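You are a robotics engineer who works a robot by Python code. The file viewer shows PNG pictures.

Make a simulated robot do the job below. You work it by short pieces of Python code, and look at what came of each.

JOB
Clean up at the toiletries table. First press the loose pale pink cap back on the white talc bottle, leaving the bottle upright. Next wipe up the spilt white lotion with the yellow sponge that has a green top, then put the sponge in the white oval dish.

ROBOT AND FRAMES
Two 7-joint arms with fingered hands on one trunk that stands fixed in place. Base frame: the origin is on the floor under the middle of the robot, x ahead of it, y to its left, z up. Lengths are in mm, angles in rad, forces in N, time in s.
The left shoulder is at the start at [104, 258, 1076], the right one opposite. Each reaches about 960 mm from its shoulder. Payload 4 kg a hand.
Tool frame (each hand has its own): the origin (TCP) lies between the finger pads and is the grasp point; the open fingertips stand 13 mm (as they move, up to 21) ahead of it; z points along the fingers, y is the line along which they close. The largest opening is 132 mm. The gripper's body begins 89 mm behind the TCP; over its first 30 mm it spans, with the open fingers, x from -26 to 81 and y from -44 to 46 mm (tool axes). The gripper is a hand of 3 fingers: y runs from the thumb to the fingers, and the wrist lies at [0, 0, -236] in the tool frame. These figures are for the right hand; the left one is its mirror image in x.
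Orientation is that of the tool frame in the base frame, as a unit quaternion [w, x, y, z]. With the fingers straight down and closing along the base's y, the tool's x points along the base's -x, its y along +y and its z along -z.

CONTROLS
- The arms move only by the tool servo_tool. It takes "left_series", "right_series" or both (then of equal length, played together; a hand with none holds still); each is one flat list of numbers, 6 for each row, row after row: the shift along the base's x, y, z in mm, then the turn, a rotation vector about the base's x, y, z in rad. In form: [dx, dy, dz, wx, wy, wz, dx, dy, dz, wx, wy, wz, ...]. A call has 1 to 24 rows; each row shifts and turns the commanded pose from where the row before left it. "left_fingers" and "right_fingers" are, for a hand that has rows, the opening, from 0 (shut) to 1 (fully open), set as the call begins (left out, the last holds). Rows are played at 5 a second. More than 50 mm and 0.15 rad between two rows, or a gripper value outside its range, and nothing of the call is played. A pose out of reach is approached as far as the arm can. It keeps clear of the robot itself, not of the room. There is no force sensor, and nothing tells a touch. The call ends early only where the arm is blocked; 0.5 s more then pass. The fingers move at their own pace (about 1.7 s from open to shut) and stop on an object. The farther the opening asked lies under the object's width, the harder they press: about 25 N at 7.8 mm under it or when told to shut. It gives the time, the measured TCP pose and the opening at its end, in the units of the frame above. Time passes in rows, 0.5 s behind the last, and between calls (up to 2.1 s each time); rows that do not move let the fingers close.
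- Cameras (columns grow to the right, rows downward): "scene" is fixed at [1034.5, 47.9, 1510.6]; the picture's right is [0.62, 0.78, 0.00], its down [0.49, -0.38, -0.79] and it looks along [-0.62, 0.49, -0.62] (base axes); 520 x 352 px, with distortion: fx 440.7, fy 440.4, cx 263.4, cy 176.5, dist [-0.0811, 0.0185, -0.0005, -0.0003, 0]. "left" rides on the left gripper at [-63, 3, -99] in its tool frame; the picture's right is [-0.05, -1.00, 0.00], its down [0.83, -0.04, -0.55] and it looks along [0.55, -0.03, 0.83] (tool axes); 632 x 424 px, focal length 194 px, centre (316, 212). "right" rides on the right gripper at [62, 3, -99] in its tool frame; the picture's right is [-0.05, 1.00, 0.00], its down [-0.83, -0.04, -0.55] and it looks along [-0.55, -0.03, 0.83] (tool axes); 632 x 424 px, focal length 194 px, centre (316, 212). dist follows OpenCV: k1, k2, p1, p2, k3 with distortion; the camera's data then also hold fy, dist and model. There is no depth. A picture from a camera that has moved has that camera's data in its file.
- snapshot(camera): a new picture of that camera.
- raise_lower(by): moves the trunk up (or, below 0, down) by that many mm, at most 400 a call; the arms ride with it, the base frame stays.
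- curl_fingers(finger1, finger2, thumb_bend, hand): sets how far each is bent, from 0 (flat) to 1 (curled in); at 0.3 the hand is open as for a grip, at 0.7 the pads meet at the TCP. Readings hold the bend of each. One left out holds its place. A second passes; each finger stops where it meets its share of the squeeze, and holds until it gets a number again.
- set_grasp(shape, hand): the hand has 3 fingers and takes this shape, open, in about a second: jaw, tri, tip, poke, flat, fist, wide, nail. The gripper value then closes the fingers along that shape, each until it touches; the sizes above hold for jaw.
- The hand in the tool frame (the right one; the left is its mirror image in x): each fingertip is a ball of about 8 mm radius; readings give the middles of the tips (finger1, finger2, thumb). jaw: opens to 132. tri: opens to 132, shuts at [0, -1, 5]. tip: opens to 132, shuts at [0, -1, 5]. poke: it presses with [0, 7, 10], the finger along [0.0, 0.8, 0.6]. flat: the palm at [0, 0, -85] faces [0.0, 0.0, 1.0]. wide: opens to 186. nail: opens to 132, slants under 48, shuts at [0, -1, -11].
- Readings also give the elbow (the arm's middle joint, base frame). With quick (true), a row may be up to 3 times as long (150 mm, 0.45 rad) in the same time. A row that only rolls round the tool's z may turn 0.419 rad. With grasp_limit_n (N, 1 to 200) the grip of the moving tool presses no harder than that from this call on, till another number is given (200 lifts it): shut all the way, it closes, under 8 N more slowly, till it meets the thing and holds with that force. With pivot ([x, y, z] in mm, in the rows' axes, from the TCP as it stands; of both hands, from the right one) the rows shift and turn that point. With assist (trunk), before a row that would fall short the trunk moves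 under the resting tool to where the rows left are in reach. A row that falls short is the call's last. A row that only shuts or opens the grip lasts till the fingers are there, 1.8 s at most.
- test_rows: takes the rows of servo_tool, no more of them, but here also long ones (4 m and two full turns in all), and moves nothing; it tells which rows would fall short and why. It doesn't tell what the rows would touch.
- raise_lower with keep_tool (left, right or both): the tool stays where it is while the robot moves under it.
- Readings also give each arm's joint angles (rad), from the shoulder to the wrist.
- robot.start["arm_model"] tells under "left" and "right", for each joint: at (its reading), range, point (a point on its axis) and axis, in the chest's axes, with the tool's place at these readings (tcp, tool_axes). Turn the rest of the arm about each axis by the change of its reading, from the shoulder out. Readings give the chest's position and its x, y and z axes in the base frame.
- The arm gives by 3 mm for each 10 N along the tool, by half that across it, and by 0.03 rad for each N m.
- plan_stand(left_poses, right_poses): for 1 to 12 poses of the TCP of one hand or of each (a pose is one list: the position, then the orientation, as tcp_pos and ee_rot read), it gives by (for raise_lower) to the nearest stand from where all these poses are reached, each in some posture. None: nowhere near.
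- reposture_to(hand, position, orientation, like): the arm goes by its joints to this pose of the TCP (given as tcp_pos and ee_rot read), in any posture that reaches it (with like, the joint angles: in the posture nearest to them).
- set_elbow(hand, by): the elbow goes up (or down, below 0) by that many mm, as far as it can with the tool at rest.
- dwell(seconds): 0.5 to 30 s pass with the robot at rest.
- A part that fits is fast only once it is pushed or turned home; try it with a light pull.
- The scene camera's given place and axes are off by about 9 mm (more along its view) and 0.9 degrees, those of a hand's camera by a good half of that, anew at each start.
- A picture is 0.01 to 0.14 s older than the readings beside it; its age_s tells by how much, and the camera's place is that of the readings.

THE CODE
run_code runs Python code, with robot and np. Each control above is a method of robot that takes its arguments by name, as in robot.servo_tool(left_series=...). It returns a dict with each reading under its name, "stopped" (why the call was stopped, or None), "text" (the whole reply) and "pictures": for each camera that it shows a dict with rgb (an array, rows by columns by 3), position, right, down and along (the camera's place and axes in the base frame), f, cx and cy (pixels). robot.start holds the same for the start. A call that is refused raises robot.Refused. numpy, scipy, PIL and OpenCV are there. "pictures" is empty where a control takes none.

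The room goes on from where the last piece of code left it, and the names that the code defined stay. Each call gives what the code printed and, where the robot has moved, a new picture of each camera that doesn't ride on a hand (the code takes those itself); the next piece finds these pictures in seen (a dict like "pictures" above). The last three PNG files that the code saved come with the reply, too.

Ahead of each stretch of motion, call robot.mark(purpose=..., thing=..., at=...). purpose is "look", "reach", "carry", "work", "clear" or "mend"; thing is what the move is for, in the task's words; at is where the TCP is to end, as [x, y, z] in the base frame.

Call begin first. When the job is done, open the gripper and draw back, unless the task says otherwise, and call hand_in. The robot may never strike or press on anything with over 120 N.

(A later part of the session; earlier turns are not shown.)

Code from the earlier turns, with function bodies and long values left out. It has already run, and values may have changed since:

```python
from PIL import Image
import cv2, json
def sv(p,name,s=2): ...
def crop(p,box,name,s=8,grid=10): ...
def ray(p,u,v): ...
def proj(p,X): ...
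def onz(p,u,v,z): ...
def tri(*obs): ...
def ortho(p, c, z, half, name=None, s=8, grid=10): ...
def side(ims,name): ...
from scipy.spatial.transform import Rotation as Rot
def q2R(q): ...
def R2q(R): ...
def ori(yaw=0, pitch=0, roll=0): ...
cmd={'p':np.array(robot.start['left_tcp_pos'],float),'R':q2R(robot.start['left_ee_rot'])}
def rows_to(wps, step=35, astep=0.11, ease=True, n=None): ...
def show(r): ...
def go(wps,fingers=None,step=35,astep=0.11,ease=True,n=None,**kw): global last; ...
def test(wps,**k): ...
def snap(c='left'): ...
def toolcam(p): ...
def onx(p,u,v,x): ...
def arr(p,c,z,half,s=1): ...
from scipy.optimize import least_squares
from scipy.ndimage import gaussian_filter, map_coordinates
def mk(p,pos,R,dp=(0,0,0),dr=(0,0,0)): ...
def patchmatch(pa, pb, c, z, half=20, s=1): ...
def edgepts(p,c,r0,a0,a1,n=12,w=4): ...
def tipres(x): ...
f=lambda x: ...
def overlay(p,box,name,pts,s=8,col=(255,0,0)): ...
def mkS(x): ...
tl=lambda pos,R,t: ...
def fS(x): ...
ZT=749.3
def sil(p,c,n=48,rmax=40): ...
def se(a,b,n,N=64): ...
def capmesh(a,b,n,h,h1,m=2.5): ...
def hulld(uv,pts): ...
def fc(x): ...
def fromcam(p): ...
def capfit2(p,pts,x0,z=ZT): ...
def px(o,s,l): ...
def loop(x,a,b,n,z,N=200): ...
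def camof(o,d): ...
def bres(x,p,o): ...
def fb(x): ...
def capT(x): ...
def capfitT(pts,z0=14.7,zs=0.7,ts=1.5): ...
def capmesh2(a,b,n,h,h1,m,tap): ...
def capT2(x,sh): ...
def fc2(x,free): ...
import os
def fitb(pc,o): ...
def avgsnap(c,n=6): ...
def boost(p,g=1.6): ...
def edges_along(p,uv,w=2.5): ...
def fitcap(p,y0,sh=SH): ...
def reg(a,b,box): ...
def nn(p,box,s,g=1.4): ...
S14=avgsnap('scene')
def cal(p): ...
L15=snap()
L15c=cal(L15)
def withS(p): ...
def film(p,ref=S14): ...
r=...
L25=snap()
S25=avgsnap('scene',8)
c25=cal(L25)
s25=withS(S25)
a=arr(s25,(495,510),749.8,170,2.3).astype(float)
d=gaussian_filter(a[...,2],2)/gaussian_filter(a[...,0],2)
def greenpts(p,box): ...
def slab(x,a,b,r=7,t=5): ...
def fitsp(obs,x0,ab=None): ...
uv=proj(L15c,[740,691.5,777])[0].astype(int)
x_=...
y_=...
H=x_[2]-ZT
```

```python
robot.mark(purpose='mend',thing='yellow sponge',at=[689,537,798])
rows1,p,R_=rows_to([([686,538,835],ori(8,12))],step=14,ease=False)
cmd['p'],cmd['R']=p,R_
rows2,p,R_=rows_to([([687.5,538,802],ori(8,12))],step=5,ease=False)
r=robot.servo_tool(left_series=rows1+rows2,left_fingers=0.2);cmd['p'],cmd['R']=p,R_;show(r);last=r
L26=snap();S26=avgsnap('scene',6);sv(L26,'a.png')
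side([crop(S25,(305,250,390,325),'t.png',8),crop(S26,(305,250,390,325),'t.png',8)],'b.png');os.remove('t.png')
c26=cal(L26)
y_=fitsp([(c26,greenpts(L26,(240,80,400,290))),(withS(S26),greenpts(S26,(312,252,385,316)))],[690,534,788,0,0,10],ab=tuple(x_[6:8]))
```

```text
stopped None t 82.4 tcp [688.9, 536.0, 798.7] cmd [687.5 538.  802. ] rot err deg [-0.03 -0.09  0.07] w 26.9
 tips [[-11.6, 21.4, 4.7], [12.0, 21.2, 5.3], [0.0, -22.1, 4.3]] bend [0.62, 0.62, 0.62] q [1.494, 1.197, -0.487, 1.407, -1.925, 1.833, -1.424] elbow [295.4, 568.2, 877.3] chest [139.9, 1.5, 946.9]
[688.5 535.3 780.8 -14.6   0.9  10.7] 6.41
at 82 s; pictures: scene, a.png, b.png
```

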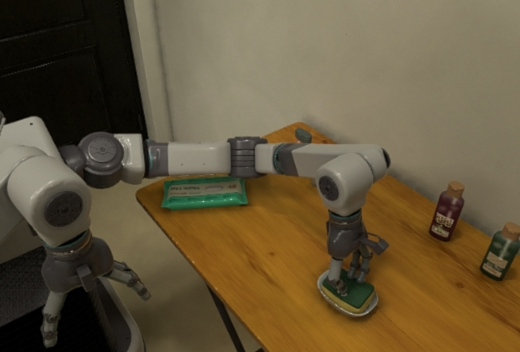

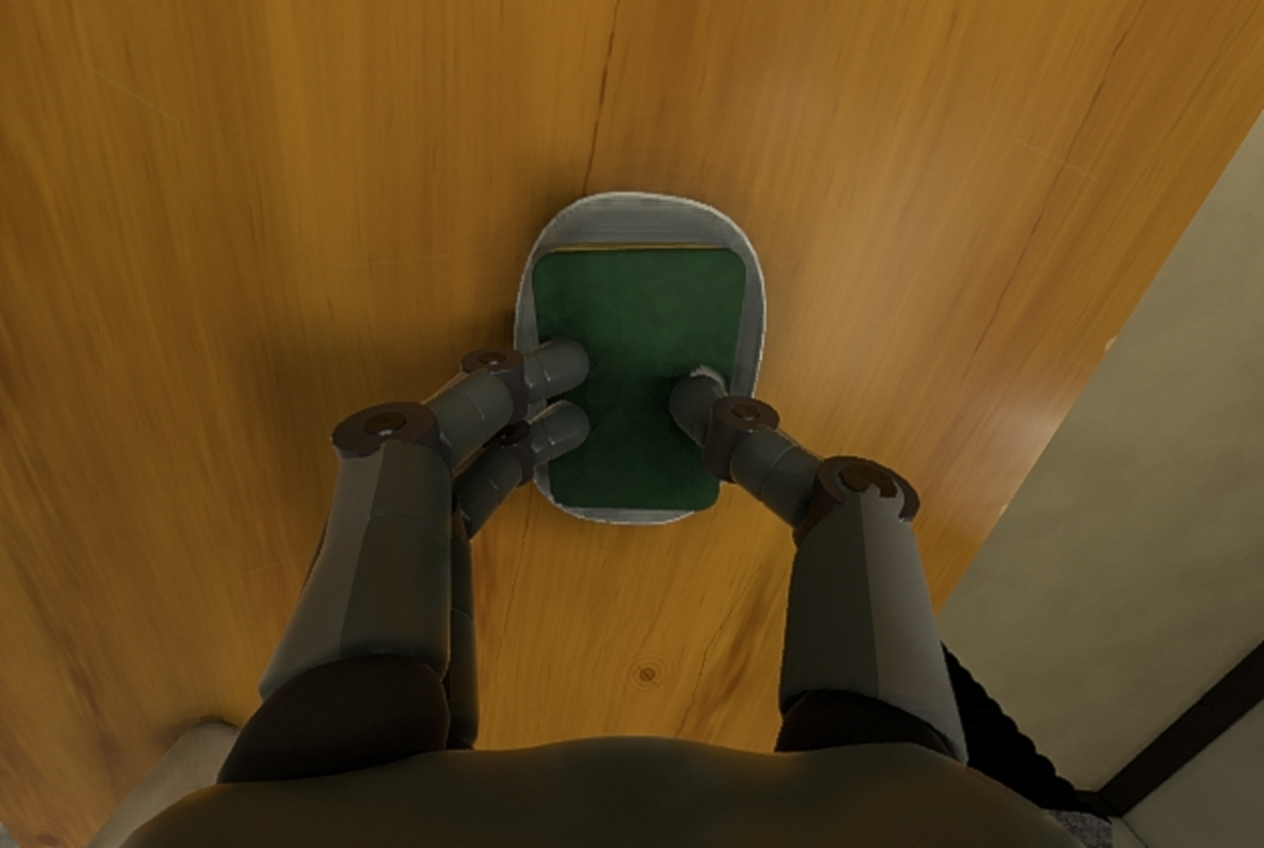

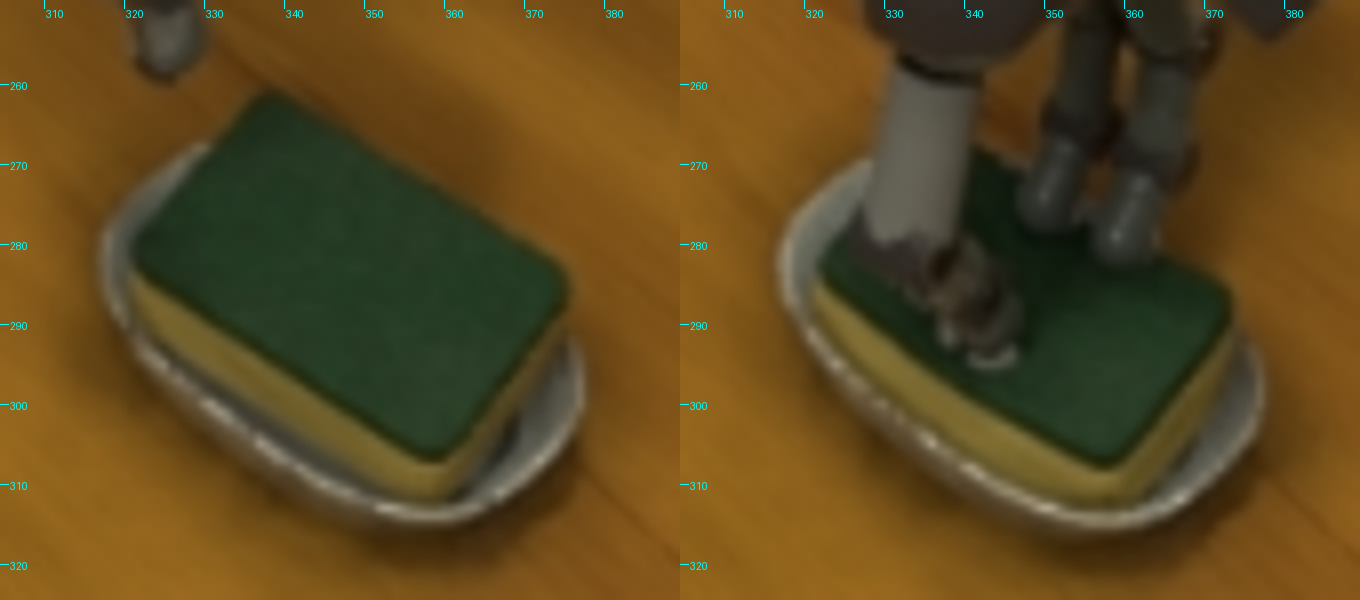

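```python
robot.mark(purpose='clear',thing='yellow sponge',at=[650,520,926])
rows,p,R_=rows_to([([686,537,835],ori(8,13))],step=17,ease=False)
cmd['p'],cmd['R']=p,R_
rows2,p,R_=rows_to([([648,510,930],ori(4,26))],step=25)
r=robot.servo_tool(left_series=rows+rows2,left_fingers=1.0);cmd['p'],cmd['R']=p,R_;show(r);last=r
L27=snap();S27=avgsnap('scene',8);sv(L27,'a.png');sv(S27,'b.png',3)
c27=cal(L27);uv=proj(c27,[690,535,790])[0].astype(int)
y_=fitsp([(c27,greenpts(L27,(uv[0]-45,uv[1]-55,uv[0]+45,uv[1]+55))),(withS(S27),greenpts(S27,(312,252,385,316)))],[690,534,788,0,0,10],ab=tuple(x_[6:8]))
print('bottom corners z',[float((Rot.from_euler('xyz',y_[3:6],degrees=True).apply([sx*46,sy*30,-H])+y_[:3])[2].round(1)) for sx,sy in[(1,1),(1,-1),(-1,-1),(-1,1)]])
side([crop(S25,(305,250,390,325),'t.png',8),crop(S27,(305,250,390,325),'t.png',8)],'c.png');os.remove('t.png')
```

```text
stopped None t 84.5 tcp [652.3, 507.7, 925.9] cmd [648. 510. 930.] rot err deg [-0.04  0.1   0.23] w 131.1
 tips [[-12.1, 72.2, 4.5], [11.6, 74.1, 4.3], [-0.3, -74.9, 3.2]] bend [0.3, 0.3, 0.29] q [1.562, 1.325, -0.354, 1.63, -1.799, 1.841, -1.368] elbow [264.7, 584.2, 907.1] chest [139.8, 1.5, 946.9]
[690.2 535.  796.1  -4.6  -3.7  10.3] 0.55
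bottom corners z [767.8, 772.6, 766.7, 761.8]
at 84 s; pictures: scene, a.png, b.png, c.png
```

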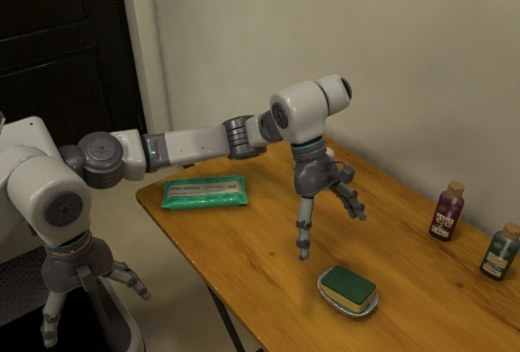

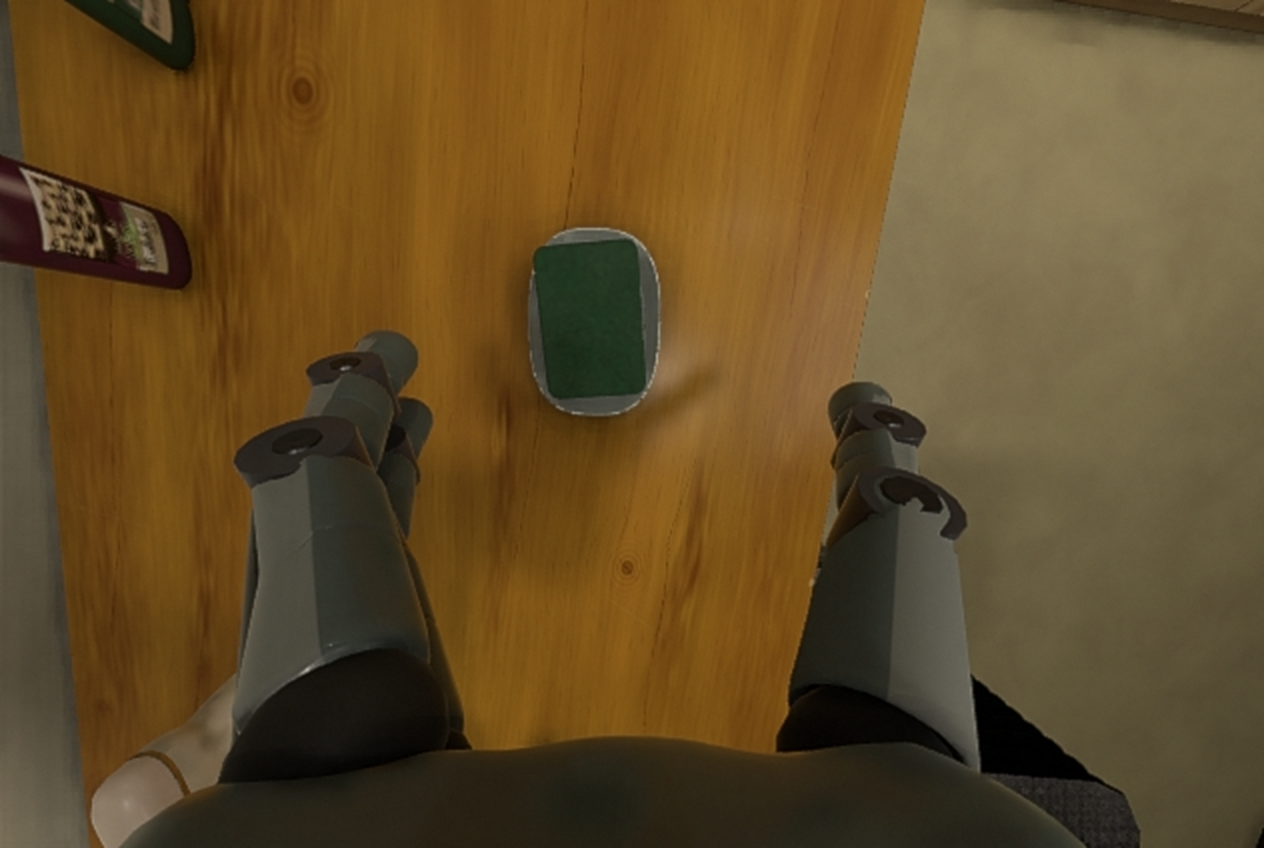

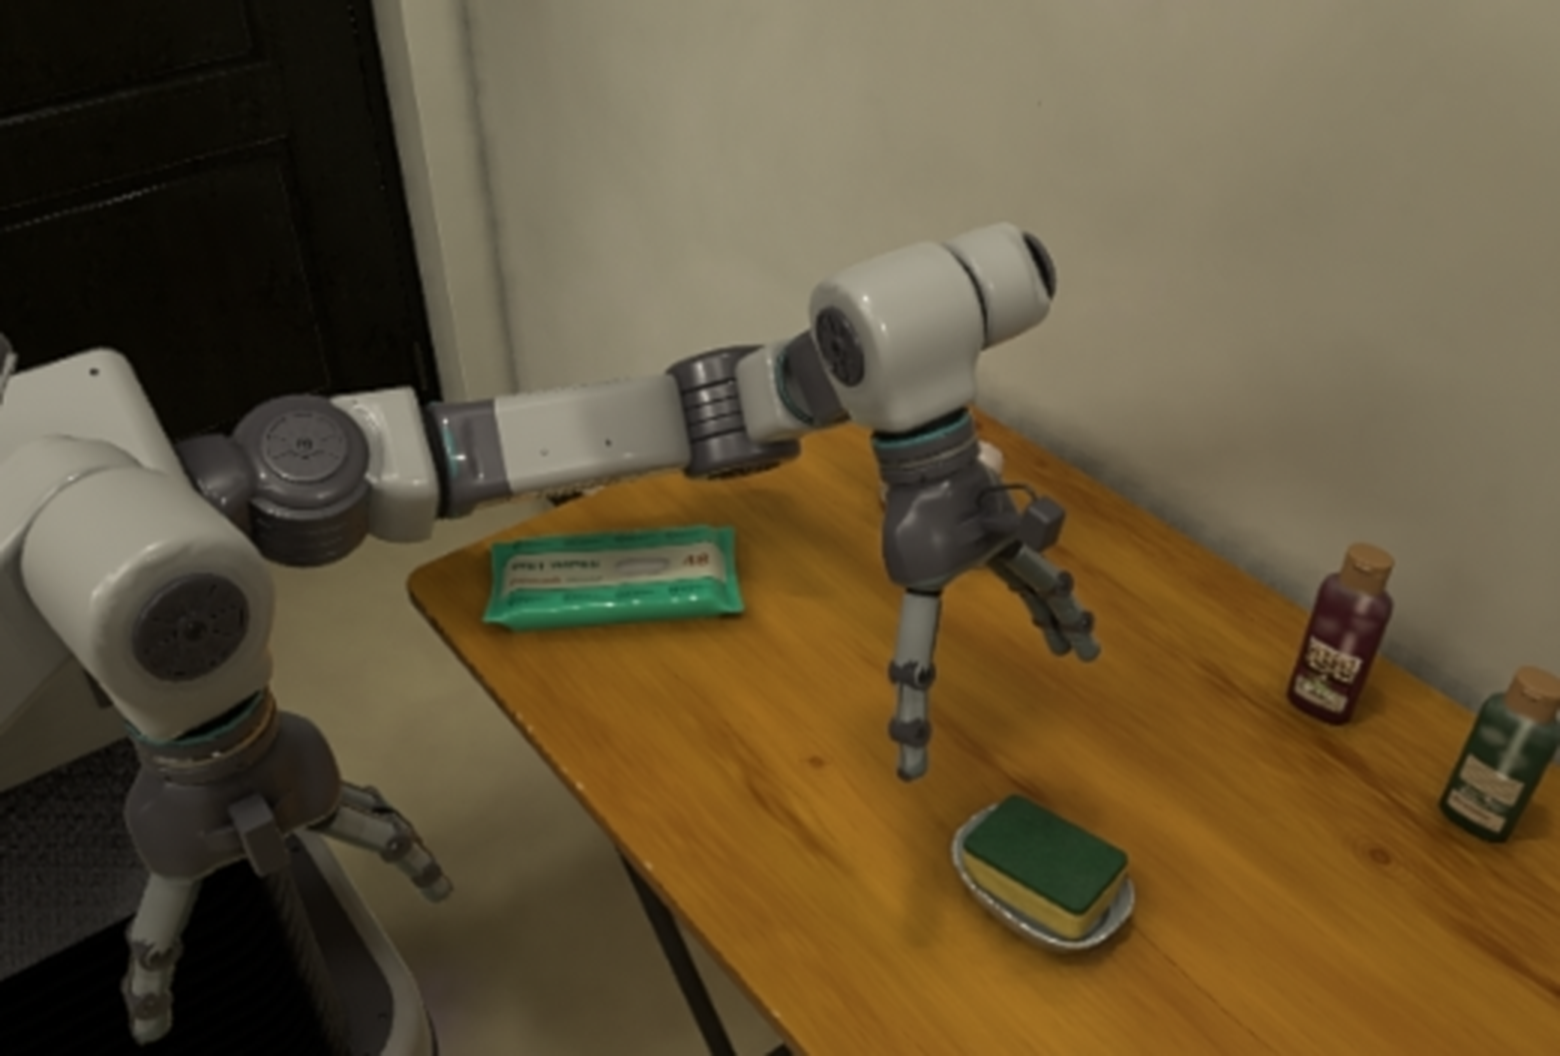

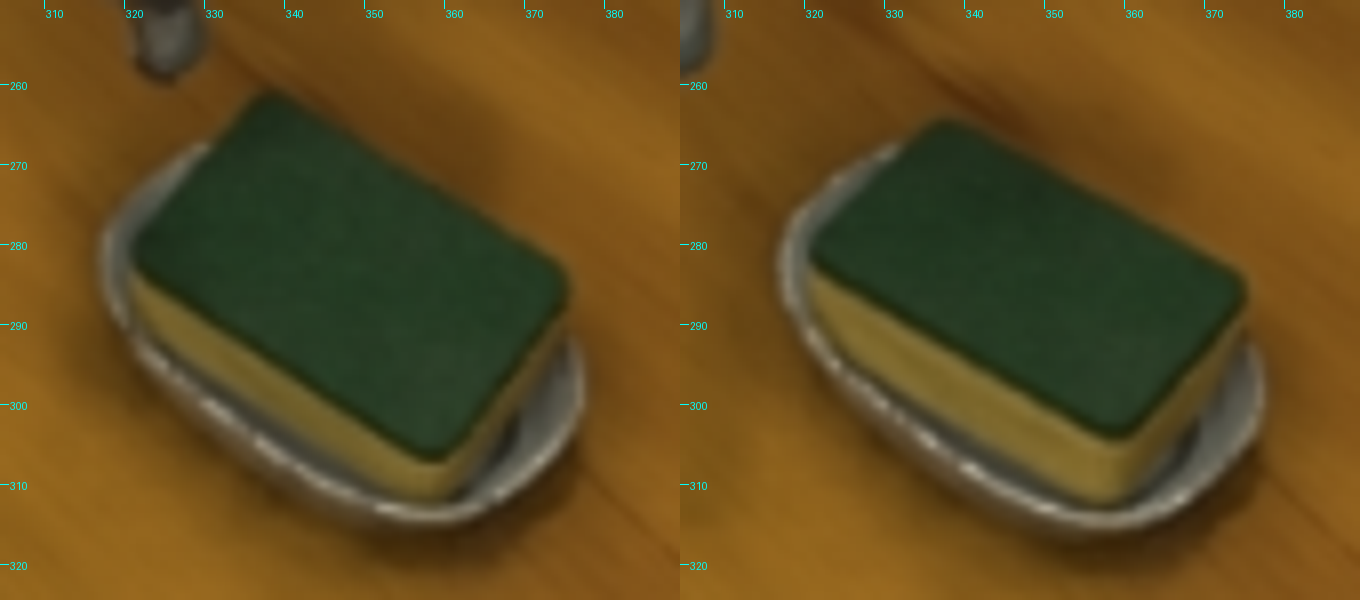

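Request:
hand_in()

```text
Handed in.
```

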